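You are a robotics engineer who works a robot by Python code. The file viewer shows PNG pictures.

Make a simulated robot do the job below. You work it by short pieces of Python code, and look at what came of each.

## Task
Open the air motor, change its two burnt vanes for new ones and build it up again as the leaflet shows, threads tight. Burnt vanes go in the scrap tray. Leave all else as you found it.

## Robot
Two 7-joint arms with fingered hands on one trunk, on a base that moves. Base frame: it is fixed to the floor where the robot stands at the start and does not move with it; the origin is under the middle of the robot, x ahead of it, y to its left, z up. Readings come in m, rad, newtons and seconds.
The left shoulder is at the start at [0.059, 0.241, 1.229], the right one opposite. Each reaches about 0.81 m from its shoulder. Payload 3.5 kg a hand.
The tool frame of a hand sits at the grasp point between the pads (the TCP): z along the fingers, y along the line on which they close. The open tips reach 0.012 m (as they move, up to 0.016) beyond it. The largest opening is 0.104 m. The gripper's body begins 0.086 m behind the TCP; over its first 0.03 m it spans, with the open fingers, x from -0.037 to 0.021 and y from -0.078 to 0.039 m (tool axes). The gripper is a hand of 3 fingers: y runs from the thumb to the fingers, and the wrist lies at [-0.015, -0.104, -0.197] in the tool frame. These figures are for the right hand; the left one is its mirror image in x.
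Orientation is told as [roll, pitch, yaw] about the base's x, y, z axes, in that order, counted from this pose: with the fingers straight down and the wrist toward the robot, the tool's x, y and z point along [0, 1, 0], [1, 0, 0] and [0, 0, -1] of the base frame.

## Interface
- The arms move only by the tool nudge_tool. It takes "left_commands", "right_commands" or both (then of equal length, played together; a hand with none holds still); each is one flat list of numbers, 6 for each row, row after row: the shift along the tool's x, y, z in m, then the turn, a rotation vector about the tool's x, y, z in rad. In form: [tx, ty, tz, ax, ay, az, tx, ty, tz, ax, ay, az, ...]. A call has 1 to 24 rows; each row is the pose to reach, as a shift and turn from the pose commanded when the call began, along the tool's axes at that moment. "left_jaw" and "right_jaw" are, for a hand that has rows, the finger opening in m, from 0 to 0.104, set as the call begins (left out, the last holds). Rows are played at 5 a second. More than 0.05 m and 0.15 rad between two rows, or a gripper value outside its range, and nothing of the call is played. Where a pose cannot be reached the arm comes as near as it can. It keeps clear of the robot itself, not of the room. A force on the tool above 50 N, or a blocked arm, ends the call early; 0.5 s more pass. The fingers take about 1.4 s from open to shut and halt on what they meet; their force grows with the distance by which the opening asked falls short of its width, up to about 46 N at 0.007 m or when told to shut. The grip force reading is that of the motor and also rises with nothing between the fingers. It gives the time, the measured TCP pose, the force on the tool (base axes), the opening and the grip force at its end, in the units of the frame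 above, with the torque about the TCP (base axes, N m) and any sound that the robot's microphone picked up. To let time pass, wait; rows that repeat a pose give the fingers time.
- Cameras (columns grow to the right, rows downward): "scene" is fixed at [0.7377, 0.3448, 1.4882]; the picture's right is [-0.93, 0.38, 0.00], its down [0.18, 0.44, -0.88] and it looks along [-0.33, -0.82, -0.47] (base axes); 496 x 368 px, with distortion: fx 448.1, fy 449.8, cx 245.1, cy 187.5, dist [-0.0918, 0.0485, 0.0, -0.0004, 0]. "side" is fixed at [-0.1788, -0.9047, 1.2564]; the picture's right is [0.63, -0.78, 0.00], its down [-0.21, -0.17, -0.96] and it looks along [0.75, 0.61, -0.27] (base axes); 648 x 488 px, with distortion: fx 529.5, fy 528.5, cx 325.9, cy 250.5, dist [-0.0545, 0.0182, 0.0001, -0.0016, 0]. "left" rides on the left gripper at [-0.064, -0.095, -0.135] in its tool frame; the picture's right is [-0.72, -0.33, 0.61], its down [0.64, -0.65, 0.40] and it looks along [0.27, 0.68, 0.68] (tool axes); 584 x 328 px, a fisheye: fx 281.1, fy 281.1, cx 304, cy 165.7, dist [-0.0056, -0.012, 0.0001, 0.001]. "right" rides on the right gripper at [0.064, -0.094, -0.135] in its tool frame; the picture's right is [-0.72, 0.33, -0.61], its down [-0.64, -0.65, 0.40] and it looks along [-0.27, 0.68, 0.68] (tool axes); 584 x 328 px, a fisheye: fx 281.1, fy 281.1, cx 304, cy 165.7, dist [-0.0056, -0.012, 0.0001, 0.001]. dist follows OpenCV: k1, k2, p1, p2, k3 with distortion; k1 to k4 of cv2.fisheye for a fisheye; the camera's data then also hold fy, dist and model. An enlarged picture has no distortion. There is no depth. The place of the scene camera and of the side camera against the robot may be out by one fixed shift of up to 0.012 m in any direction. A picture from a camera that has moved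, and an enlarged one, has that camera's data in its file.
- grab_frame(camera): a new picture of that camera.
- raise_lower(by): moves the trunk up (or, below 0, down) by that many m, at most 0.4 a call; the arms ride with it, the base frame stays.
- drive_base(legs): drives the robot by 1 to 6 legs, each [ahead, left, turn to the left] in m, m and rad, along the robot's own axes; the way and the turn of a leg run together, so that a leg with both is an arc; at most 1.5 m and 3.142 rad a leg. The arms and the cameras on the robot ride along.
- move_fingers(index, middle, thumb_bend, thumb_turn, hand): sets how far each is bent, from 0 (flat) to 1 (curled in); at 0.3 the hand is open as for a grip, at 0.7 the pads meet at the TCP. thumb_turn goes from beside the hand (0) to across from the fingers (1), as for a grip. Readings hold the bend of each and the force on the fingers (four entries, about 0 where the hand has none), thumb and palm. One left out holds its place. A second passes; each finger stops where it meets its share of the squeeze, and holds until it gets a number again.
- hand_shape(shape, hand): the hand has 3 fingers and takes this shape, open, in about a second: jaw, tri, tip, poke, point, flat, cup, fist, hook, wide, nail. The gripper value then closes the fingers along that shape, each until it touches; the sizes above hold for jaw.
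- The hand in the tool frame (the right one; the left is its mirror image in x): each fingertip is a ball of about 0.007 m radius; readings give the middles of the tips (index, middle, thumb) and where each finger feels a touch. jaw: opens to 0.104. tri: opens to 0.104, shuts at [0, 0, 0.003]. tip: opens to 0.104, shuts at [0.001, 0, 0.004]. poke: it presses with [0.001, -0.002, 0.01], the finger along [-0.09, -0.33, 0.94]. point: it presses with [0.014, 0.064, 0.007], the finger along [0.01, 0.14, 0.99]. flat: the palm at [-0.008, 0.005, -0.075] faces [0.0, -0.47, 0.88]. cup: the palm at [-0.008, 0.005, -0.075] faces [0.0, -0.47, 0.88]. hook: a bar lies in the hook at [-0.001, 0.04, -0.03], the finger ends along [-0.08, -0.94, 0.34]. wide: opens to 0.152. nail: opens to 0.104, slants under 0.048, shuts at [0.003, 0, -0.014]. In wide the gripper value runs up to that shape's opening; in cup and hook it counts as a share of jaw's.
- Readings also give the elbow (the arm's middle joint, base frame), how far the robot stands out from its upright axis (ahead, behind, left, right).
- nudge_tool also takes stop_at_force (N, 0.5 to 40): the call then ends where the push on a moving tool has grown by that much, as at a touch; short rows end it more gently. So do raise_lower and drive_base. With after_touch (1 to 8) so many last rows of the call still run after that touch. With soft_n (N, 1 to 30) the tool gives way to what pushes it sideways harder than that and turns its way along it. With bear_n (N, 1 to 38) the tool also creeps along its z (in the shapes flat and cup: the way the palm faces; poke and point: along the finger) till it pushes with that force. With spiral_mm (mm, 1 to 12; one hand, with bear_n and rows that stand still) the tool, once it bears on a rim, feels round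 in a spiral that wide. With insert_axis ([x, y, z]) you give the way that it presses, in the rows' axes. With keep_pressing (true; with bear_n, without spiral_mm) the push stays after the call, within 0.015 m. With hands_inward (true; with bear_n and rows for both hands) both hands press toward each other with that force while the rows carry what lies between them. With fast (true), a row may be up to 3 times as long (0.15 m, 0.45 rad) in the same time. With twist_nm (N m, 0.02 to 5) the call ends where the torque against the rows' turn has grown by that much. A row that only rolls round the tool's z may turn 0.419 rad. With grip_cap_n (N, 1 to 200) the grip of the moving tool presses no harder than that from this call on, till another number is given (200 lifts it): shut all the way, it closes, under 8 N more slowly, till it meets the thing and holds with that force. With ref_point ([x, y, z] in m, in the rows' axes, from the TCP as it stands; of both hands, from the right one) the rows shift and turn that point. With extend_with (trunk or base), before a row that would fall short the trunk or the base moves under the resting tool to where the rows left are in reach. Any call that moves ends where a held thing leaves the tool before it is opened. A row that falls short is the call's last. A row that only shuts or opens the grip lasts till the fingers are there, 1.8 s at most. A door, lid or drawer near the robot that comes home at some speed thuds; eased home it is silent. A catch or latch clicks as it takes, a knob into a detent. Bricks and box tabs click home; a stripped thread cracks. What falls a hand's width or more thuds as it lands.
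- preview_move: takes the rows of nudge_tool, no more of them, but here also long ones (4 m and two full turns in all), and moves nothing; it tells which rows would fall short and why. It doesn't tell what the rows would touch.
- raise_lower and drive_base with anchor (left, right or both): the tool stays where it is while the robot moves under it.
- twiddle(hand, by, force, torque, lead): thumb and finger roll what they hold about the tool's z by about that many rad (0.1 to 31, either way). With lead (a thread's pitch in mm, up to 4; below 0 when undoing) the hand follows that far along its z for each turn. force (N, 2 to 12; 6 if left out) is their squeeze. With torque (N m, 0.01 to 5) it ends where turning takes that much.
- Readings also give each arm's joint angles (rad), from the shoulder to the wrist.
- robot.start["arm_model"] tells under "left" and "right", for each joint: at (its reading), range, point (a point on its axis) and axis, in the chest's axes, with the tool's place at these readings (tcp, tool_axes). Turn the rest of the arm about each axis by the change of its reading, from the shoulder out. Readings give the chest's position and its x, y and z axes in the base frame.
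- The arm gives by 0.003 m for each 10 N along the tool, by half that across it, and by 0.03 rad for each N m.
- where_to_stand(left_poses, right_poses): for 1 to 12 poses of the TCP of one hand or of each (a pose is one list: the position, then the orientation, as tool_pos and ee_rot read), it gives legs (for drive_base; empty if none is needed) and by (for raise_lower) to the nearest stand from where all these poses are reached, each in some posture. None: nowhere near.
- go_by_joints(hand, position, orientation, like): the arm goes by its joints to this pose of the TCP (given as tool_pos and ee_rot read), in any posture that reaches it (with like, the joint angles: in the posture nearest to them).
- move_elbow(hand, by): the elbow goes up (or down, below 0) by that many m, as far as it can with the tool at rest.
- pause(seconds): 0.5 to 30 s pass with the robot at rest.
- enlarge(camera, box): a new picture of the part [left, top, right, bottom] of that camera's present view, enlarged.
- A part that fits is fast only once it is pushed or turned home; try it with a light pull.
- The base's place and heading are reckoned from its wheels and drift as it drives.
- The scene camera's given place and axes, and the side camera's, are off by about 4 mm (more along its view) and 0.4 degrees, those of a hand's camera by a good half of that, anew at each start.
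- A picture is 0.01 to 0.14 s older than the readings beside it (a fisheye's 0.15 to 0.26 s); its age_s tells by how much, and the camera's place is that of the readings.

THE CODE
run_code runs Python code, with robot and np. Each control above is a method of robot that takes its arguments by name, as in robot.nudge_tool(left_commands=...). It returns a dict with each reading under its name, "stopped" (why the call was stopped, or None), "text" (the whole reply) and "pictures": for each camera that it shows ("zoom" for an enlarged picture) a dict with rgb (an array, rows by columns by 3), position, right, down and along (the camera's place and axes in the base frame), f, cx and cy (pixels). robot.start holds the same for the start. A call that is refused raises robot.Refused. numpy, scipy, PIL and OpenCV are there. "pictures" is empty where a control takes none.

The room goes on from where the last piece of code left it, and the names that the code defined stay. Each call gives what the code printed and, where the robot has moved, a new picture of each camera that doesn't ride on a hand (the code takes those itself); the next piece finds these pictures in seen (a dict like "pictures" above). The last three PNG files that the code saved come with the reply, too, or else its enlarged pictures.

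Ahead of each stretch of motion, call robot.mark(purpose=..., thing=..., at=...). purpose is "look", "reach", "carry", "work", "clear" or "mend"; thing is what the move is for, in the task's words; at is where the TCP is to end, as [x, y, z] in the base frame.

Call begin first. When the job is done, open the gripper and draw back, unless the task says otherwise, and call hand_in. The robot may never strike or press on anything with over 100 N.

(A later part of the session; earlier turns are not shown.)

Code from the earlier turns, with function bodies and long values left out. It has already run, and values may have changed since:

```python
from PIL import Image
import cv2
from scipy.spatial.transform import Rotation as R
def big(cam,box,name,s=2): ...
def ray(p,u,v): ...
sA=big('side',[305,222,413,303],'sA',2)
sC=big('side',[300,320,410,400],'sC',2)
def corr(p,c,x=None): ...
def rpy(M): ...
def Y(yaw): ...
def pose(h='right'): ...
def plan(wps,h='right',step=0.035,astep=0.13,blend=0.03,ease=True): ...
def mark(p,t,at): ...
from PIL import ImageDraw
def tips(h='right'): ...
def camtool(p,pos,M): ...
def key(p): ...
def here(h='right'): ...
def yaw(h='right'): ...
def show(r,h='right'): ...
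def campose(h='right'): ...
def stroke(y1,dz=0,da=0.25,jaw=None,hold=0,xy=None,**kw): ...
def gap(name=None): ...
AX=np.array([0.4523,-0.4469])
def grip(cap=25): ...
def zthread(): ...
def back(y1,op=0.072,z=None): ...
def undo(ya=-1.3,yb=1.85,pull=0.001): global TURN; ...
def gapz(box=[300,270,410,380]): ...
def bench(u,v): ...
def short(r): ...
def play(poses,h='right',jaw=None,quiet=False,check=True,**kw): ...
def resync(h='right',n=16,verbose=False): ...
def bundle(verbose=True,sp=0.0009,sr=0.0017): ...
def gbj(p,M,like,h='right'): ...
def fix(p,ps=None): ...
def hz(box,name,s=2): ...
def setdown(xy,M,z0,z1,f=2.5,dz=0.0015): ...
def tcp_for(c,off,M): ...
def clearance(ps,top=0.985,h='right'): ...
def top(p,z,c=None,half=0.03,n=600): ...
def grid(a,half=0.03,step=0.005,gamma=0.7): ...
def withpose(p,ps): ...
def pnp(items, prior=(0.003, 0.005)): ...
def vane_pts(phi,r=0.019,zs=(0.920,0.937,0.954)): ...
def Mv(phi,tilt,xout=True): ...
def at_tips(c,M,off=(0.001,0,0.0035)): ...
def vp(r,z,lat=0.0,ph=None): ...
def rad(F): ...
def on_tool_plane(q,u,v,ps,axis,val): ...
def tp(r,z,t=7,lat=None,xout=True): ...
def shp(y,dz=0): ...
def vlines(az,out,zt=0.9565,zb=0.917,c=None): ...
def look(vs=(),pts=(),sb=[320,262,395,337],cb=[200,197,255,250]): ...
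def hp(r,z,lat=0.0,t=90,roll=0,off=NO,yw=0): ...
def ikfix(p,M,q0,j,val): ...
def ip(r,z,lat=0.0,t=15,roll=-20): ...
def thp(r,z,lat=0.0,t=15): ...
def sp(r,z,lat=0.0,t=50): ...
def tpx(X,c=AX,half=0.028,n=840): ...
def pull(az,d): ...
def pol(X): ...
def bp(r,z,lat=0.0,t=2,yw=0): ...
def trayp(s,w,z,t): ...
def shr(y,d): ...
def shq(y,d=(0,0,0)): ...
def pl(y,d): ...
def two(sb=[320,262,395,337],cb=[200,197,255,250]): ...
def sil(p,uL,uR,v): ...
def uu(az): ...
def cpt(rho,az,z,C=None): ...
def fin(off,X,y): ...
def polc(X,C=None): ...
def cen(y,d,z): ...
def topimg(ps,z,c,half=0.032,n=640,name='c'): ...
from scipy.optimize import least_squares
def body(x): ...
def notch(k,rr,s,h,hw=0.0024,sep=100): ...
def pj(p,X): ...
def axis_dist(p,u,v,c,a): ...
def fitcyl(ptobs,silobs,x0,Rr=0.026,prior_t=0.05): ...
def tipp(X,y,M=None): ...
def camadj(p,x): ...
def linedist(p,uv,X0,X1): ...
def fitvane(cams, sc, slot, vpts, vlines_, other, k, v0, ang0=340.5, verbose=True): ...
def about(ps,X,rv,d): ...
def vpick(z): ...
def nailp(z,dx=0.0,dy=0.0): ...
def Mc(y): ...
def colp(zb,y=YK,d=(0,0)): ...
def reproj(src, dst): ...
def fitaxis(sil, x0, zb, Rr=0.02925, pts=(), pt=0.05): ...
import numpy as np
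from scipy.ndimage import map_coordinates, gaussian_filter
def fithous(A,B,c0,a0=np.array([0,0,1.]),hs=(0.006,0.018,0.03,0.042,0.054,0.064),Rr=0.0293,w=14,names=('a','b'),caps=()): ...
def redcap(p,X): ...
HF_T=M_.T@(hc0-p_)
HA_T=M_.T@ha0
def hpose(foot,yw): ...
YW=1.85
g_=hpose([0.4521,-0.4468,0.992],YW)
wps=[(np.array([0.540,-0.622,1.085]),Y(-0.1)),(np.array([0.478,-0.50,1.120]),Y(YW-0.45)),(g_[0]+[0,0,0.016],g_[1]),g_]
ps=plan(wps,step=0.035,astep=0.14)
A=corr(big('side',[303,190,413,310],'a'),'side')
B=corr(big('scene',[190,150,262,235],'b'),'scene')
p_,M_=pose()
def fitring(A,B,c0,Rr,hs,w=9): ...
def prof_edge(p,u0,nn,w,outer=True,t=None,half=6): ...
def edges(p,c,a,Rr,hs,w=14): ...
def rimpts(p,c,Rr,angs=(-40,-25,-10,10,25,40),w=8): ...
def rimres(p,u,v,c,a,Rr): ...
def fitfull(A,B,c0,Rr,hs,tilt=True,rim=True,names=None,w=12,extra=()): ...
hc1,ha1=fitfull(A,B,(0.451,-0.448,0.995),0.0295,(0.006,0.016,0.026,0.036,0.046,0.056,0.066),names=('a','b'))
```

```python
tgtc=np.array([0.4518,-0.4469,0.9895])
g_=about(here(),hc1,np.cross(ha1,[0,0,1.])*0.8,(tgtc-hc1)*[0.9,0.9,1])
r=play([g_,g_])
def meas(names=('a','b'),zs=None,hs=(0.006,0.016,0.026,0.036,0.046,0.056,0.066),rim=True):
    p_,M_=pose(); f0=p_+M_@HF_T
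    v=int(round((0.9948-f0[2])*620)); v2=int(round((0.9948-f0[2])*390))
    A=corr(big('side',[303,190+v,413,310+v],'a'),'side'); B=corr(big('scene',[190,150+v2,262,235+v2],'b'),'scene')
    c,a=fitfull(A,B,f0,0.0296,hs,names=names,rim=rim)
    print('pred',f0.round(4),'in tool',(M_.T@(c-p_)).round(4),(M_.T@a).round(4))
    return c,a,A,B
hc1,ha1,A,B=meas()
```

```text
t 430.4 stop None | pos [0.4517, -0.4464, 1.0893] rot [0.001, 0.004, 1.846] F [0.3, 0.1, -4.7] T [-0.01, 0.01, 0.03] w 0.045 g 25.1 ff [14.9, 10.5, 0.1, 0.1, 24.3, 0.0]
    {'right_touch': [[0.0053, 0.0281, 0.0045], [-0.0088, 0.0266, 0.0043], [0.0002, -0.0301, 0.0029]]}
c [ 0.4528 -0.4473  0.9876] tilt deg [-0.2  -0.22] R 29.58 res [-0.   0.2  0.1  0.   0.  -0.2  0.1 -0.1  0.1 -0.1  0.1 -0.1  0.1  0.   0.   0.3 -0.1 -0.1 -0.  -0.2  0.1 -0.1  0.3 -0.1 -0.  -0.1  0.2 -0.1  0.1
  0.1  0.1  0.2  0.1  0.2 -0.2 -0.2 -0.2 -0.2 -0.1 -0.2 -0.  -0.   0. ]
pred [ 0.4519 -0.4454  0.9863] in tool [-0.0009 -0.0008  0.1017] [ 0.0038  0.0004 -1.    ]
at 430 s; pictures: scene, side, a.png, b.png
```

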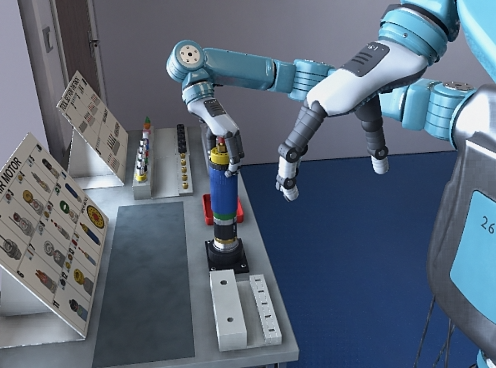

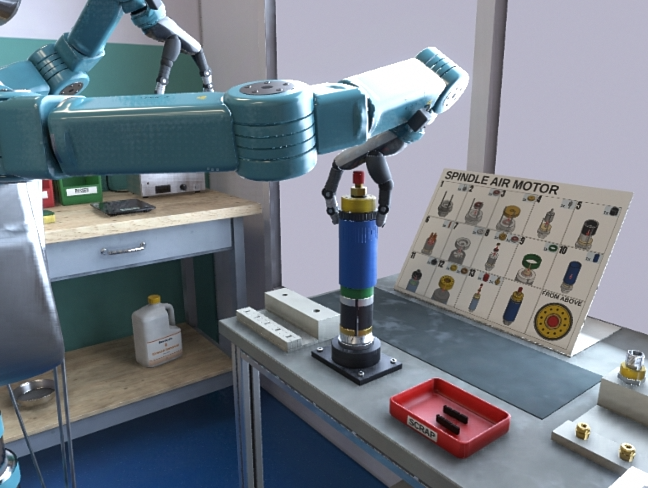

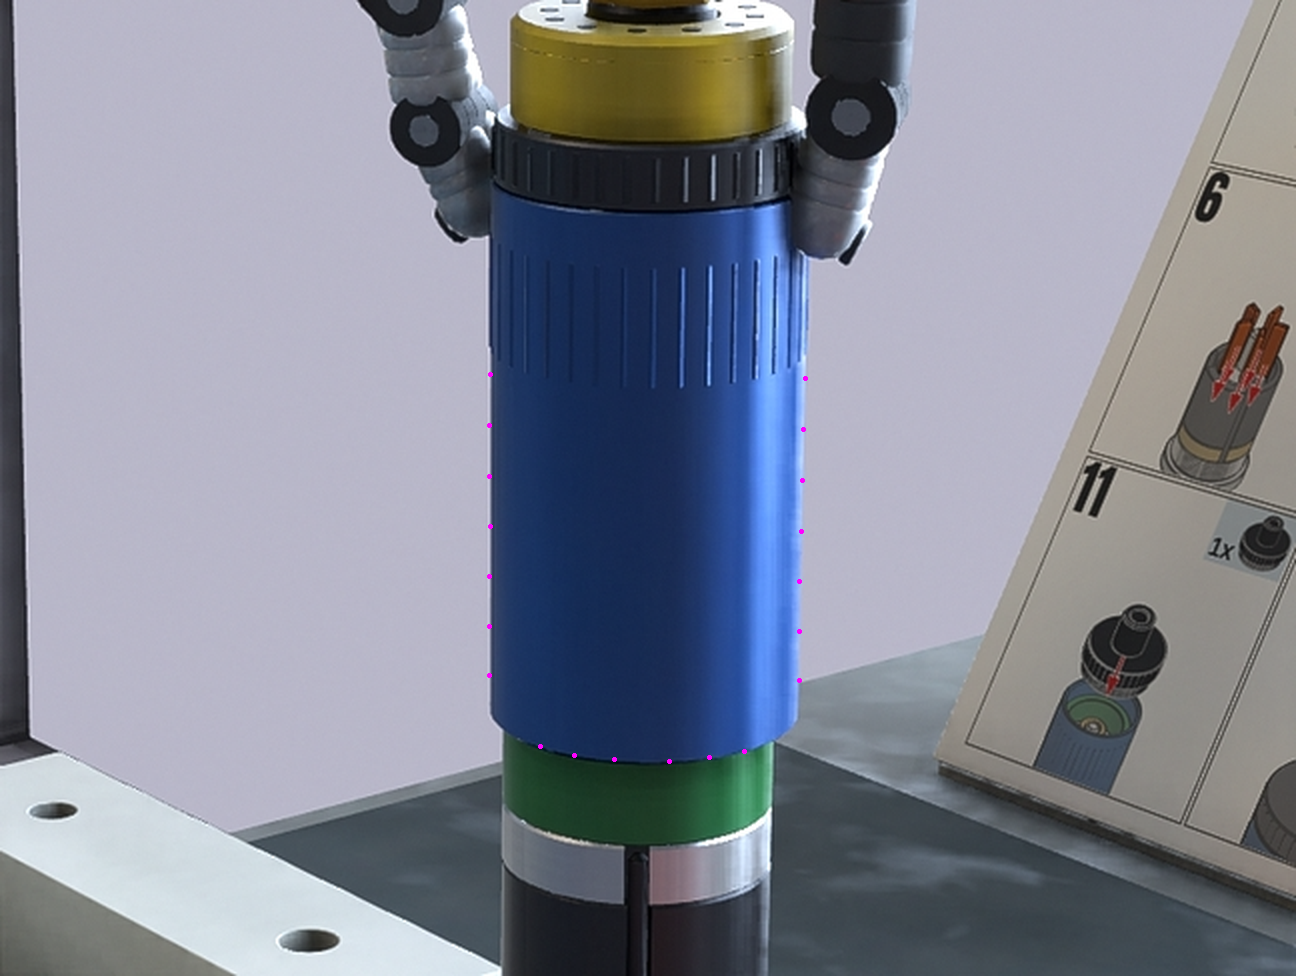

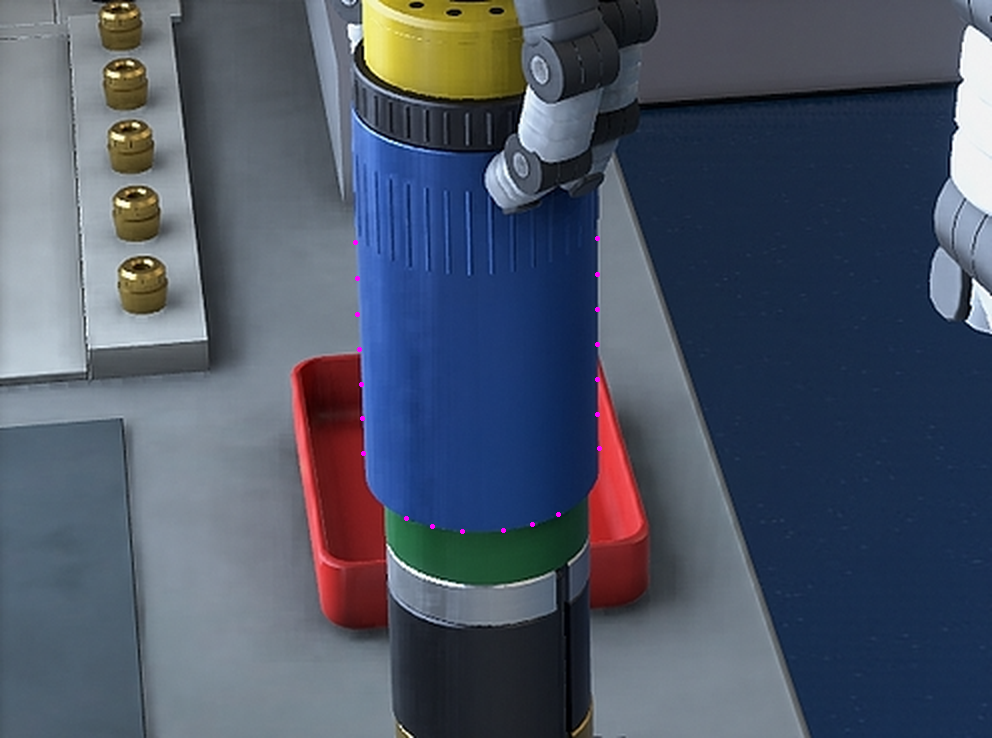

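```python
r0=robot.grab_frame(camera='side'); print(r0.get('right_tool_pos'),r0.get('right_ee_rot'))
g1=about(here(),hc1,[0,0,0],[-0.0009,0.0004,0])
ps=[(g1[0]-[0,0,d],g1[1]) for d in (0.0003,0.001,0.0025,0.005,0.009,0.014,0.02)]
r=play(ps,stop_at_force=4)
hc1,ha1,A,B=meas()
```

```text
None None
t 432.4 stop None | pos [0.4524, -0.4459, 1.0698] rot [-0.002, 0.008, 1.845] F [-0.1, 0.2, -3.6] T [0.02, 0.03, 0.0] w 0.0452 g 25.1 ff [15.0, 9.8, 0.0, 0.0, 23.7, 0.0]
    {'right_touch': [[0.0063, 0.0282, 0.0041], [-0.0084, 0.0264, 0.0048], [0.001, -0.0302, 0.0028]]}
c [ 0.4521 -0.447   0.9667] tilt deg [ 0.   -0.34] R 29.62 res [-0.1 -0.1  0.   0.   0.   0.1  0.1 -0.1  0.1 -0.2  0.1 -0.2 -0.1 -0.2 -0.   0.3  0.1 -0.1 -0.1 -0.1  0.1 -0.4  0.2  1.3  0.1 -0.1  0.2 -0.1  0.1
  0.2  0.3  0.2  0.1  0.1 -0.2 -0.1 -0.2 -0.2 -0.2 -0.2  0.  -0.  -0. ]
pred [ 0.453  -0.4452  0.9668] in tool [ 0.0008 -0.0001  0.1031] [ 0.0037 -0.0064 -1.    ]
at 432 s; pictures: scene, side, a.png, b.png
```

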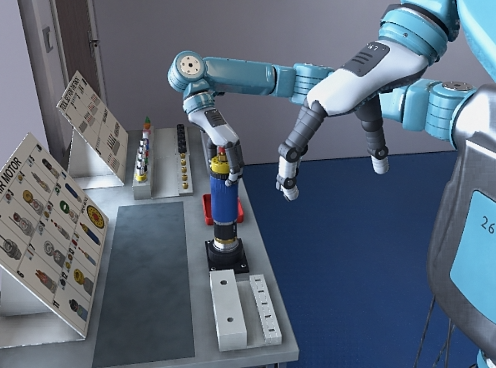

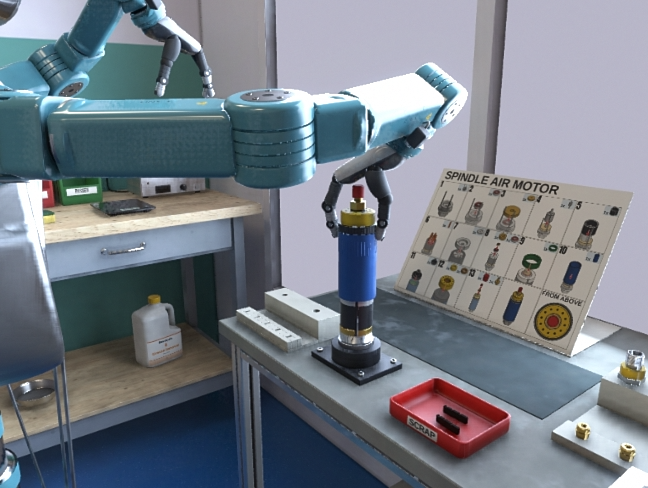

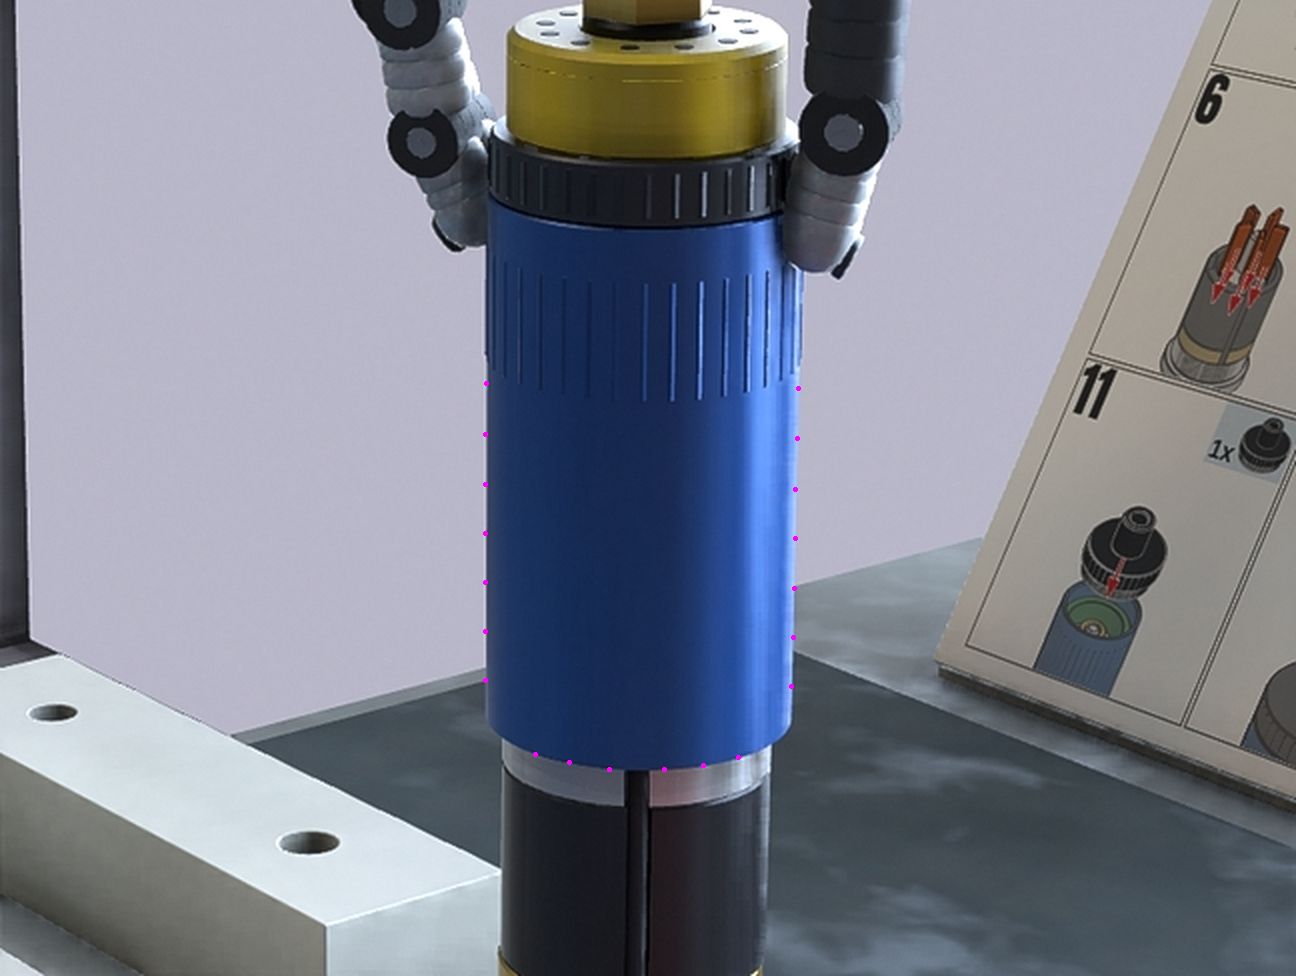

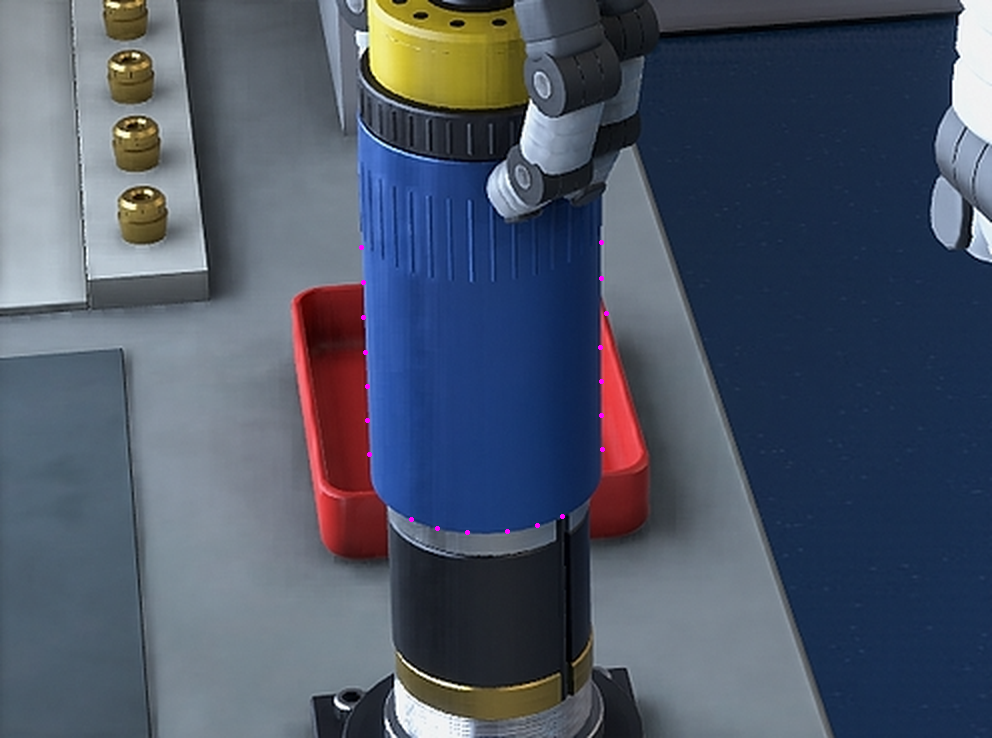

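```python
g1=about(here(),hc1,np.cross(ha1,[0,0,1.])*0.7,[0,0,0])
ps=[(g1[0]-[0,0,d],g1[1]) for d in (0.004,0.012,0.022,0.032,0.042,0.052,0.06,0.066,0.069,0.071,0.073)]
r=play(ps,stop_at_force=7)
print('gap',gap('gap'))
hc1,ha1,A,B=meas()
```

```text
t 436.3 stop stopped in row 11 (right hand): the force on the tool changed by as much as was asked; the commanded pose now lies on the row's line, as far along as the tool got | pos [0.4527, -0.4452, 1.001] rot [-0.002, 0.008, 1.845] F [-0.1, 0.7, -2.3] T [0.03, 0.02, 0.02] w 0.0452 g 25.3 ff [15.5, 10.3, 0.0, 0.1, 24.1, 0.0]
    {'right_touch': [[0.0065, 0.0276, 0.0041], [-0.0096, 0.026, 0.0039], [0.0014, -0.03, 0.0027]], 'stopped in row 11 (right hand)': "the force on the tool changed by as much as was asked; the commanded pose now lies on the row's line, as far along as the tool got"}
   cmd (array([ 0.4528, -0.4454,  1.0009]), array([0.0012, 0.0068, 1.8474]))
gap 4.29
c [ 0.4515 -0.4475  0.894 ] tilt deg [-0.58  0.51] R 29.53 res [-0.1 -0.  -0.  -0.1 -0.  -0.   0.  -0.1  0.2 -0.1  0.2  0.   0.2  0.1  0.3  1.5  0.  -0.1  0.1 -0.  -0.2 -0.2  0.  -0.2  0.  -0.1  0.1  0.   0.1
  0.1  0.1  0.2  0.1  0.  -0.2 -0.1 -0.  -0.1 -0.1 -0.2 -0.   0.  -0. ]
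pred [ 0.4533 -0.4445  0.898 ] in tool [ 0.002  -0.0011  0.107 ] [-0.0133 -0.0007 -0.9999]
at 436 s; pictures: scene, side, gap.png, a.png, b.png
```

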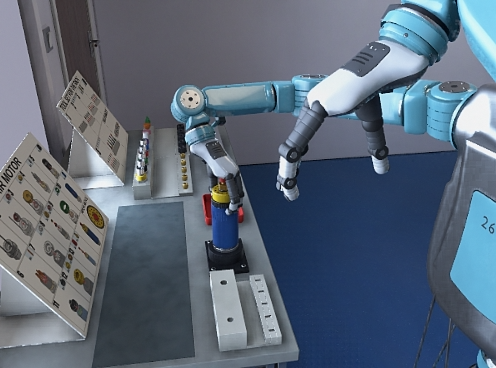

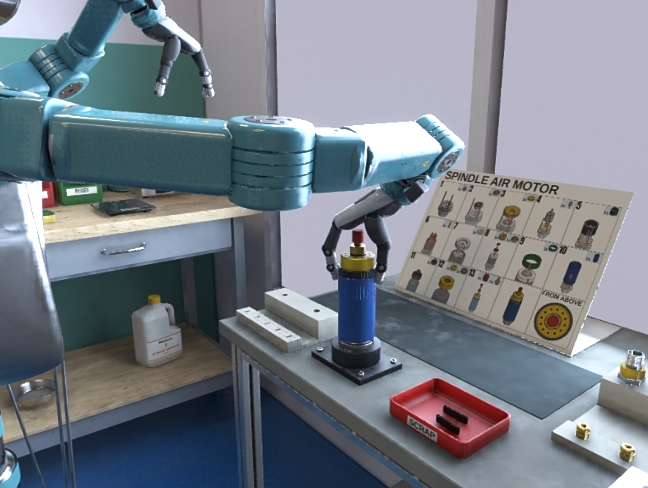

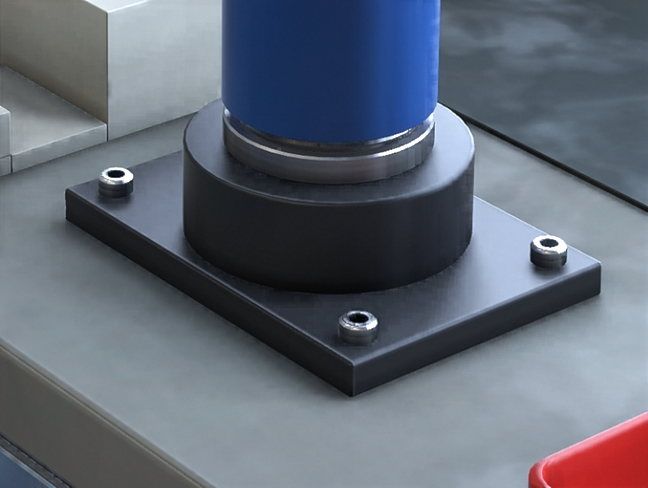

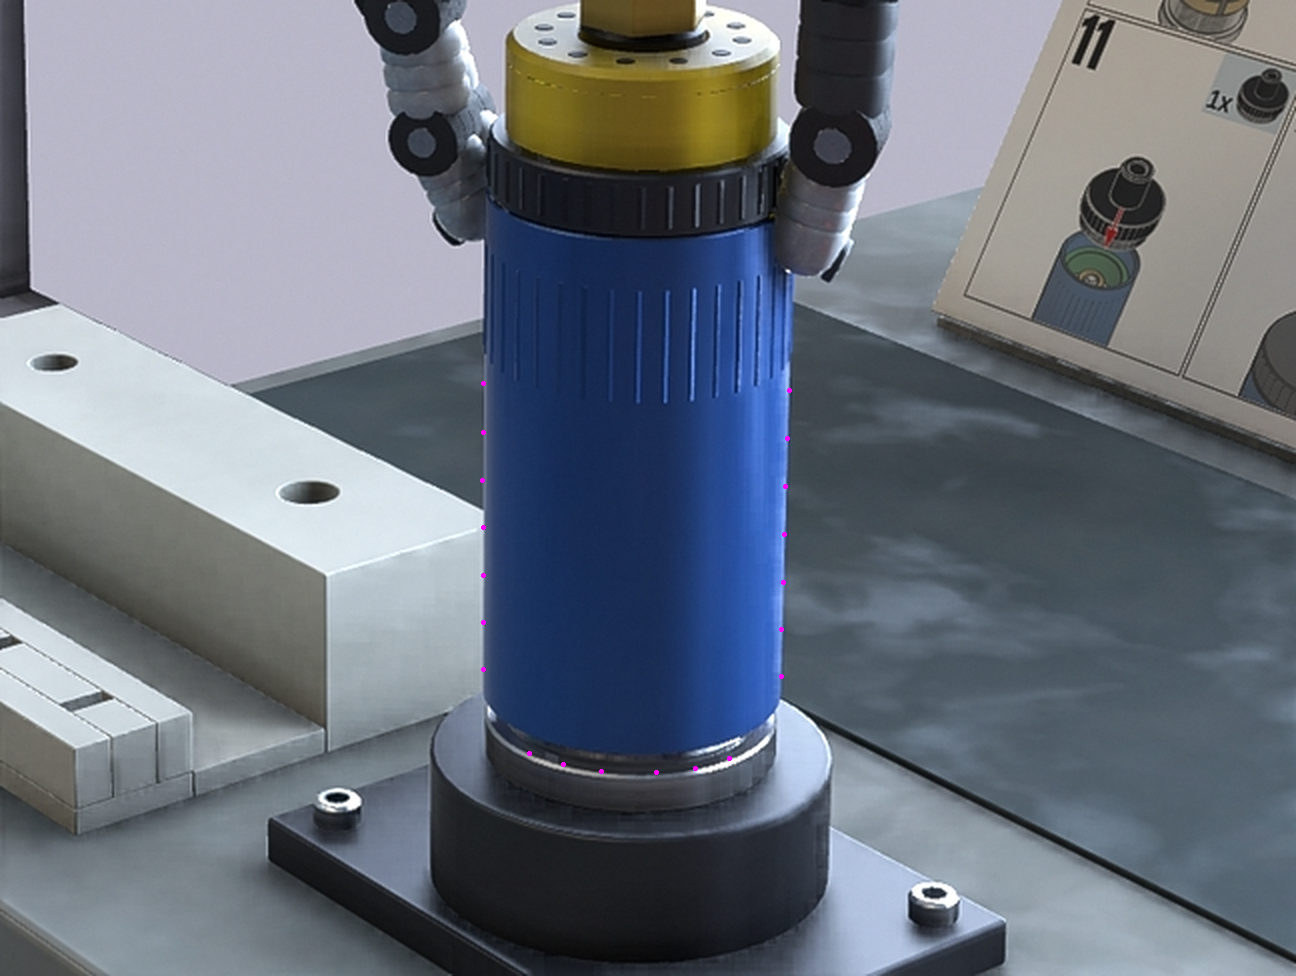

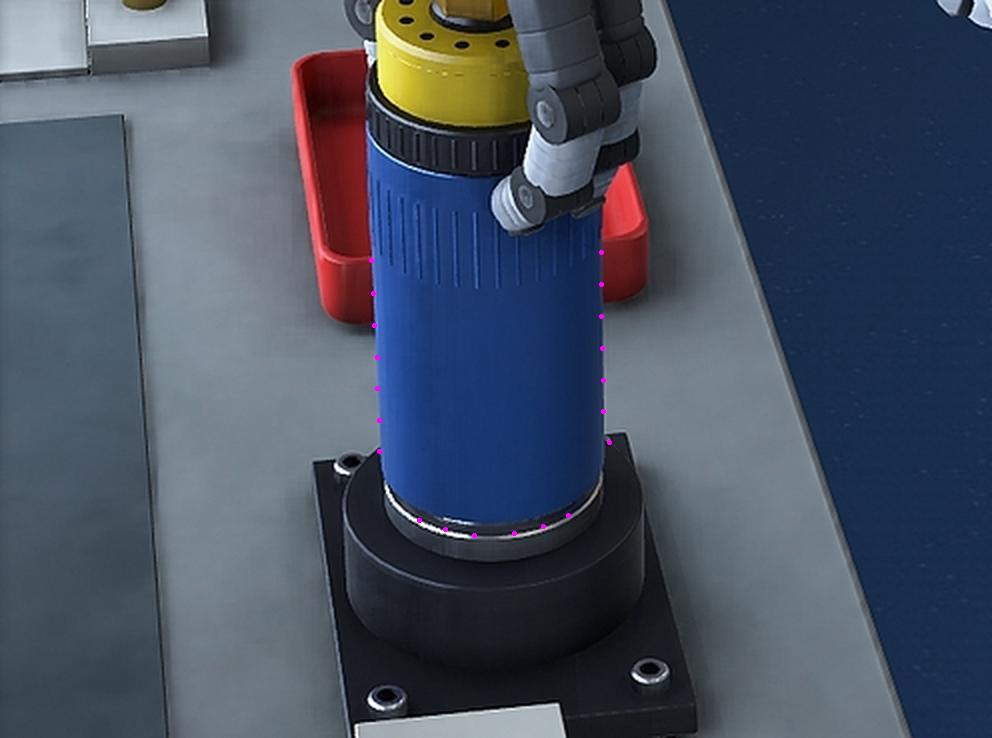

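```python
mark('work','blue housing',[*AX,0.9993])
r=stroke(-1.3,dz=-0.0017,da=0.25,xy=(0.4523,-0.4466),twist_nm=0.25)
G2=[4.29,gap('gap')]; print(G2, yaw(), {k:v for k,v in r.items() if 'sound' in k or 'hear' in k})
```

```text
Traceback (most recent call last):
  File "code233", line 2, in <module>
    r=stroke(-1.3,dz=-0.0017,da=0.25,xy=(0.4523,-0.4466),twist_nm=0.25)
  File "code24", line 8, in stroke
    return play(ps+[ps[-1]]*hold,jaw=jaw,**kw)
  File "code33", line 7, in play
    if not t.startswith('every row is in reach'): raise RuntimeError(t)
                                                  ^^^^^^^^^^^^^^^^^^^^^
RuntimeError: right hand would fall short: row 14 (row 14: joint 6, 7 at its end (1 is at the shoulder); short by 0.002 m and 1.763 rad; another posture of the arm reaches the last pose; with extend_with the robot looks for a place from which the rows are in reach)
right fingertips at the last pose, as now bent (base frame): [[0.467, -0.476, 0.995], [0.451, -0.478, 0.995], [0.444, -0.414, 0.996]]
at 436 s; pictures: scene, side
```

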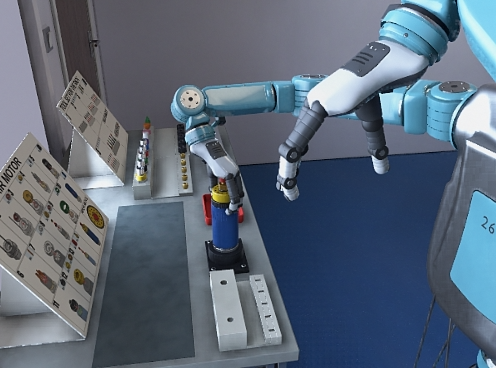

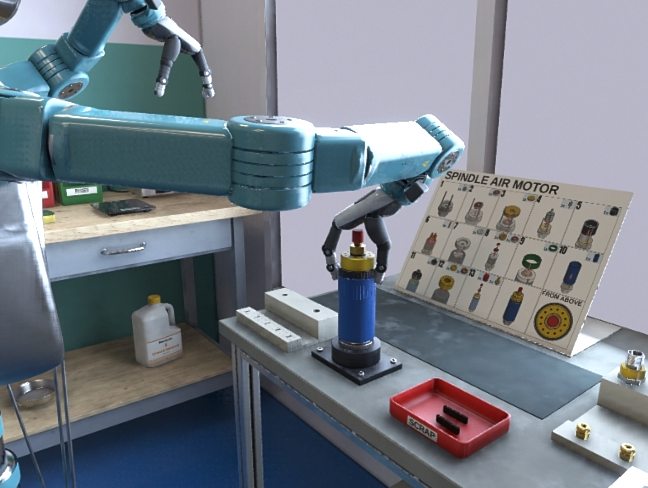

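```python
r=stroke(-1.25,dz=-0.0017,da=0.25,xy=(0.4523,-0.4466),twist_nm=0.25)
G2=[4.29,gap('gap')]; print(G2, yaw(), {k:v for k,v in r.items() if 'sound' in k or 'hear' in k})
```

```text
t 439.4 stop None | pos [0.4522, -0.4484, 1.0013] rot [0.004, 0.0, -1.251] F [-1.7, -1.1, -2.2] T [-0.08, -0.02, 0.02] w 0.045 g 24.9 ff [16.1, 10.5, 0.0, 0.0, 24.7, 0.1]
    {'right_touch': [[0.0057, 0.0281, 0.0039], [-0.0096, 0.0255, 0.0036], [0.0013, -0.0305, 0.0028]]}
[4.29, 3.65] -1.2500000000000002 {}
at 439 s; pictures: scene, side, gap.png
```

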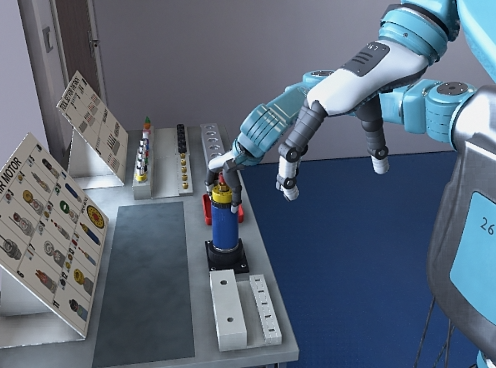

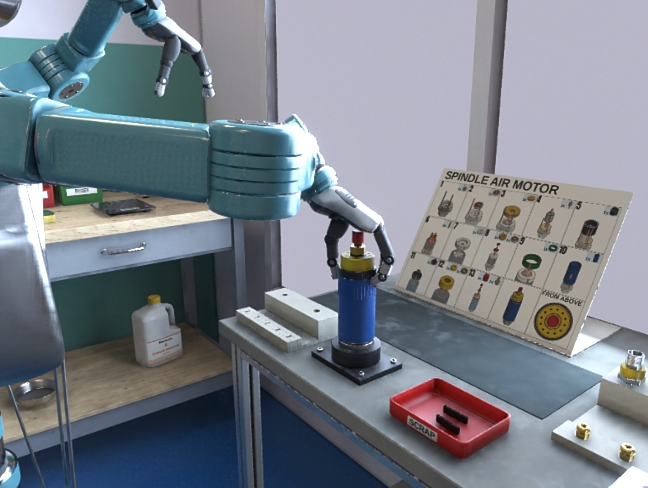

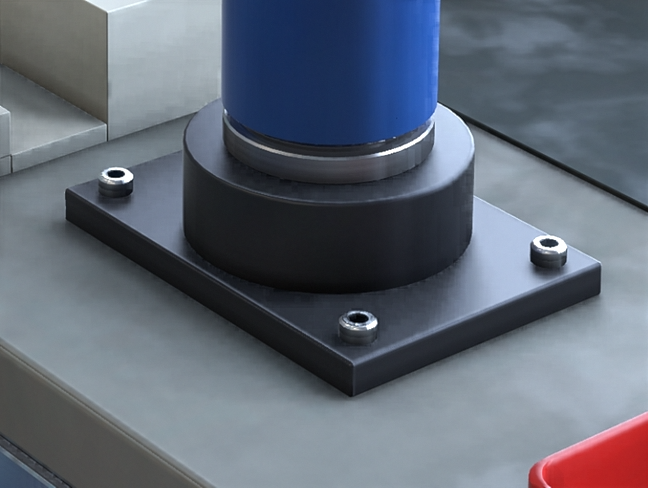

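```python
def doup(tw=0.3,cap=25):
    g0=G2[-1]
    r=back(1.85,z=0.9945+(g0-0.2)/1000); g1=gap()
    if r['stopped'] or abs(g1-g0)>0.3: print('free gap',g1); show(r); return False
    r=grip(cap)
    r=stroke(-1.25,dz=-0.0012,da=0.3,twist_nm=tw)
    g=gap('gap'); G2.append(g); print('gap free',g1,'gap',g,'yaw',round(yaw(),2))
    return not r['stopped'] and abs(g1-g-0.74)<0.25 and not any('sound' in k or 'hear' in k for k in r)
for i in range(3):
    if not doup(): break
print(G2)
```

```text
t 446.9 stop None | pos [0.452, -0.4461, 0.9969] rot [0.0, 0.005, -1.245] F [-0.4, 0.5, -0.9] T [-0.09, -0.05, 0.07] w 0.0463 g 24.7 ff [15.4, 8.1, 0.0, 0.0, 24.3, 0.1]
    {'right_touch': [[0.0058, 0.0288, 0.0036], [-0.0097, 0.0264, 0.0033], [0.0, -0.0284, 0.003]]}
gap free 3.59 gap 3.09 yaw -1.25
t 454.6 stop None | pos [0.4539, -0.4476, 0.9968] rot [0.002, -0.002, -1.253] F [3.2, 0.0, 1.8] T [-0.05, -0.02, 0.01] w 0.0461 g 25.2 ff [16.0, 9.7, 0.0, 0.1, 23.9, 0.0]
    {'right_touch': [[0.005, 0.0289, 0.0038], [-0.0099, 0.0273, 0.0041], [0.0, -0.0297, 0.003]]}
gap free 3.09 gap 2.34 yaw -1.25
t 462.2 stop None | pos [0.4523, -0.4471, 0.9974] rot [0.005, 0.005, -1.245] F [-0.2, -2.0, 2.3] T [-0.14, -0.02, 0.04] w 0.0462 g 25.1 ff [16.0, 9.9, 0.0, 0.0, 23.5, 0.1]
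    {'right_touch': [[0.0051, 0.0294, 0.0045], [-0.0093, 0.0271, 0.0037], [-0.0008, -0.0301, 0.0026]]}
gap free 2.34 gap 1.65 yaw -1.25
[4.29, 3.65, 3.09, 2.34, 1.65]
at 462 s; pictures: scene, side, gap.png
```

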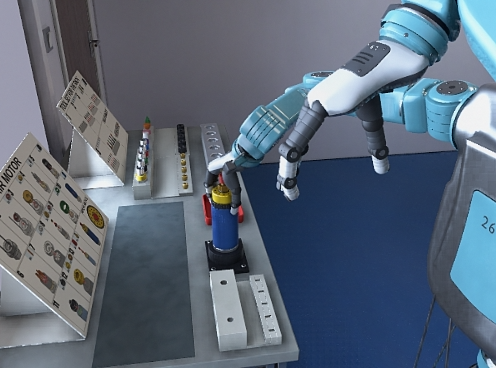

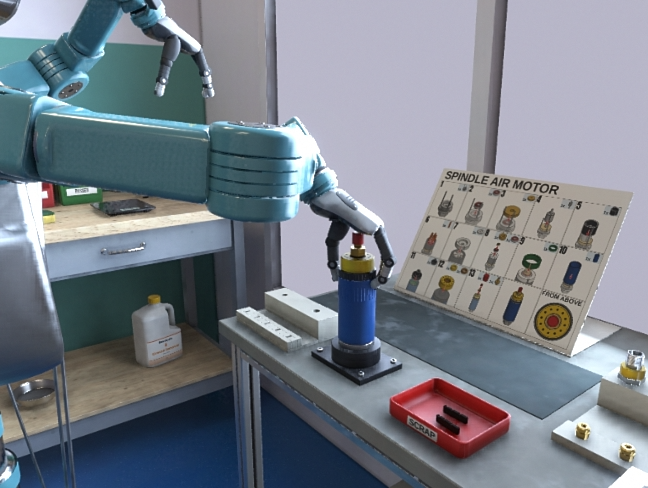

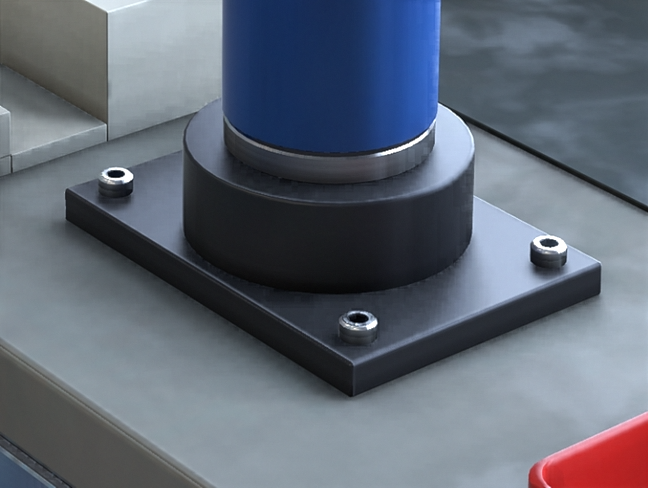

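```python
ok=doup()
if ok:
    r=back(1.85,z=0.9945+(G2[-1]-0.2)/1000); print(gap()); r=grip(35)
    r=stroke(-1.25,dz=-0.0008,da=0.2,twist_nm=0.4)
    G2.append(gap('gap')); print(G2,yaw(),{k:v for k,v in r.items() if 'sound' in k or 'hear' in k})
```

```text
t 470.4 stop None | pos [0.453, -0.4477, 0.9955] rot [0.001, 0.001, -1.253] F [0.7, -1.1, 2.0] T [-0.07, 0.0, 0.09] w 0.0453 g 24.3 ff [16.3, 9.4, 0.0, 0.0, 24.5, 0.0]
    {'right_touch': [[0.0062, 0.0278, 0.0043], [-0.0101, 0.027, 0.0045], [0.0004, -0.03, 0.0032]]}
gap free 1.68 gap 0.95 yaw -1.25
0.95
t 479.3 stop None | pos [0.4526, -0.4464, 0.9947] rot [-0.001, 0.004, -1.25] F [0.2, 1.2, 1.5] T [-0.1, -0.05, 0.17] w 0.0423 g 34.9 ff [22.2, 13.2, 0.0, 0.1, 35.0, 0.0]
    {'right_touch': [[0.0055, 0.0287, 0.0039], [-0.0087, 0.0285, 0.0047], [0.0, -0.029, 0.0033]]}
[4.29, 3.65, 3.09, 2.34, 1.65, 0.95, 0.33] -1.2500000000000002 {}
at 479 s; pictures: scene, side, gap.png
```

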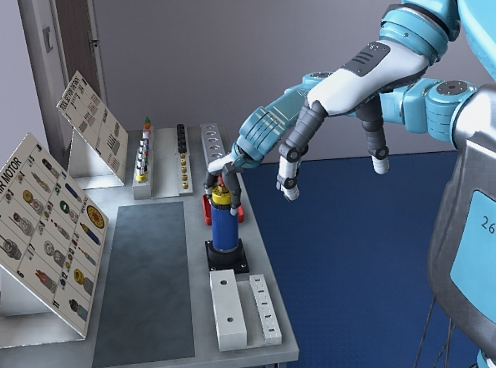

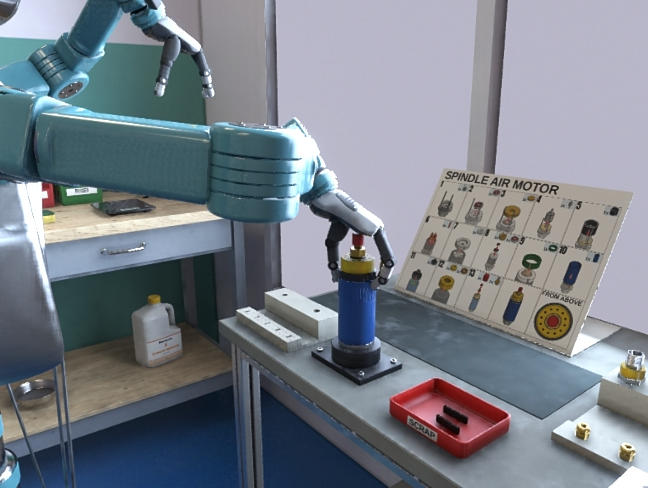

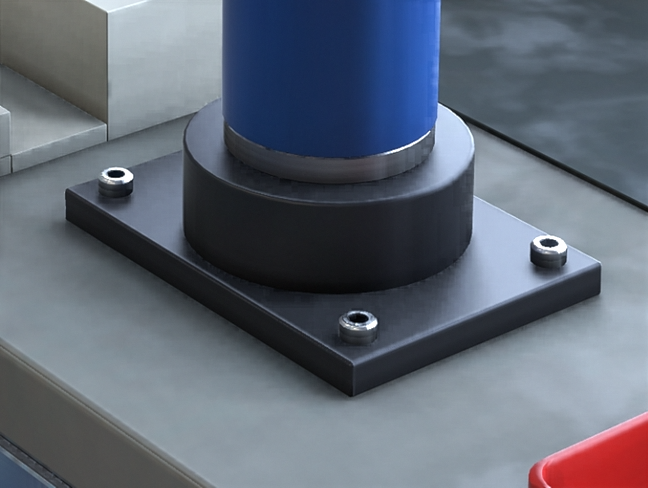

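```python
r=back(0.1,z=0.9945); r=grip(35); show(r)
r=stroke(-1.2,dz=-0.0002,da=0.06,twist_nm=0.55)
G2.append(gap('gap')); print(G2,yaw(),{k:v for k,v in r.items() if 'sound' in k or 'hear' in k}); print(r['text'][:600])
for nm in ('sA','sB','sC','sD','cA','cB'):
    p=globals()[nm]; print(nm,p['rgb'].shape,p.get('s'),p['f'],pj(p,[*AX,1.04]))
```

```text
t 483.9 stop None | pos [0.4527, -0.4467, 0.9925] rot [0.004, 0.002, 0.103] F [-0.01, 0.23, 0.08] T [-0.01, 0.01, -0.01] w 0.0495 g 35.0 ff [19.0, 9.4, 0.0, 0.0, 29.3, 0.0]
    {'right_touch': [[0.0054, 0.029, 0.0035], [-0.0115, 0.0275, 0.0026], [-0.0002, -0.0285, 0.0039]]}
t 487.6 stop stopped in row 10 (right hand): the torque grew by the amount asked; the commanded pose is now the measured one | pos [0.4529, -0.4461, 0.9947] rot [0.001, 0.003, -0.394] F [-0.4, -0.5, 0.5] T [0.02, 0.0, 0.49] w 0.0419 g 34.8 ff [23.3, 11.3, 0.0, 0.0, 32.4, 0.0]
    {'right_touch': [[0.0065, 0.0275, 0.0045], [-0.0099, 0.0282, 0.0043], [-0.0011, -0.0295, 0.0024]], 'stopped in row 10 (right hand)': 'the torque grew by the amount asked; the commanded pose is now the measured one'}
   cmd (array([ 0.4527, -0.4462,  0.9946]), array([ 0.0056,  0.0016, -0.406 ]))
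[4.29, 3.65, 3.09, 2.34, 1.65, 0.95, 0.33, 0.29] -0.4059697674301024 {}
t: 487.6
left_tool_pos: [0.4808, -0.0026, 1.281]
left_ee_rot: [-0.001, 0.001, -0.001]
left_contact_force: [-0.9, -0.6, 0.4]
left_ft_torque: [0.0, 0.01, -0.02]
left_grip_width: 0.1037
left_grasp_force: 0.1
left_shape: jaw
left_bend: [0.3, 0.3, 0.3, 0.97]
left_finger forces: [0.0, 0.1, 0.0, 0.0, 0.0, 0.1]
left_fingertips: [[-0.0057, 0.0583, 0.0025], [0.011, 0.0591, 0.0045], [0.0007, -0.059, 0.0016]]
left_joint angles: [1.963, 0.089, -1.028, 1.489, 1.124, -2.009, 1.197]
left_elbow: [0.346, 0.2446, 1.322]
right_tool_pos: [0.4529, -0.4461, 0.9947]
right_ee_rot: [0.001, 0.003, -0.394]
right_contact_
sA (488, 648, 3) 2 3170.9 [590.6999 345.8416]
sB (488, 648, 3) 2 2849.7 [1395.439  -262.1551]
sC (488, 648, 3) 2 3102.4 [ 636.9507 -801.2004]
sD (488, 648, 3) 2 1191.9 [ -70.6233 -174.3702]
cA (369, 496, 3) 3 1375.8 [782.043  207.9427]
cB (369, 496, 3) 3 1413.1 [ 544.6127 -541.4345]
at 488 s; pictures: scene, side, gap.png
```

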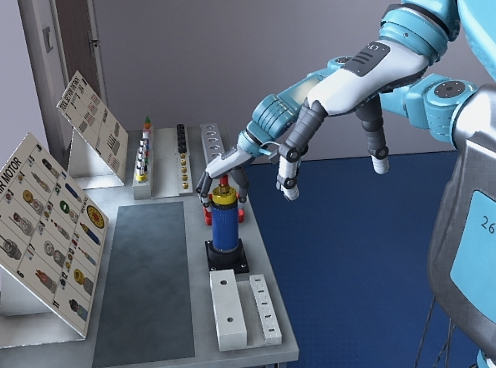

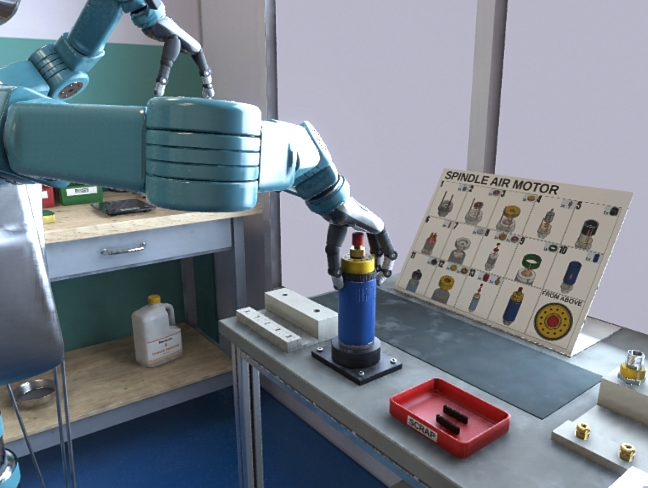

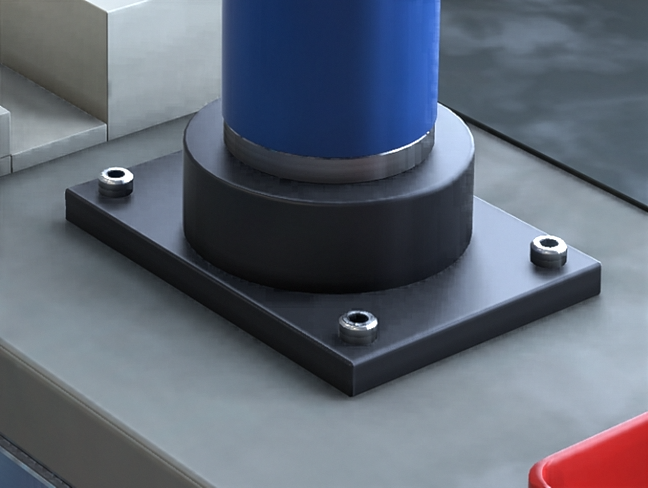

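```python
def warp_to(src,dst):
    H_,W_=dst['rgb'].shape[:2]
    def K(p): return np.array([[p['f'],0,p['cx']],[0,p['f'],p['cy']],[0,0,1.]])
    def Ax(p): return np.stack([p['right'],p['down'],p['along']],1)
    Hm=K(src)@np.linalg.inv(Ax(src))@Ax(dst)@np.linalg.inv(K(dst))
    return cv2.warpPerspective(src['rgb'],Hm,(W_,H_),flags=cv2.INTER_CUBIC|cv2.WARP_INVERSE_MAP)
n1=robot.enlarge(camera='side',box=[305,215,413,296])['pictures']['zoom']
n2=robot.enlarge(camera='side',box=[300,320,410,400])['pictures']['zoom']
def side_by(old,new,box,name,k=3):
    a=Image.fromarray(old['rgb']).crop(box); b=Image.fromarray(warp_to(new,old)).crop(box)
    im=Image.new('RGB',(a.width*2,a.height)); im.paste(a,(0,0)); im.paste(b,(a.width,0)); im.resize((im.width*k,im.height*k),Image.LANCZOS).save(name+'.png')
side_by(sA,n1,(190,40,410,380),'cmp1')
side_by(sC,n2,(210,60,450,230),'cmp2')
```

```text
at 488 s; pictures: cmp1.png, cmp2.png
```

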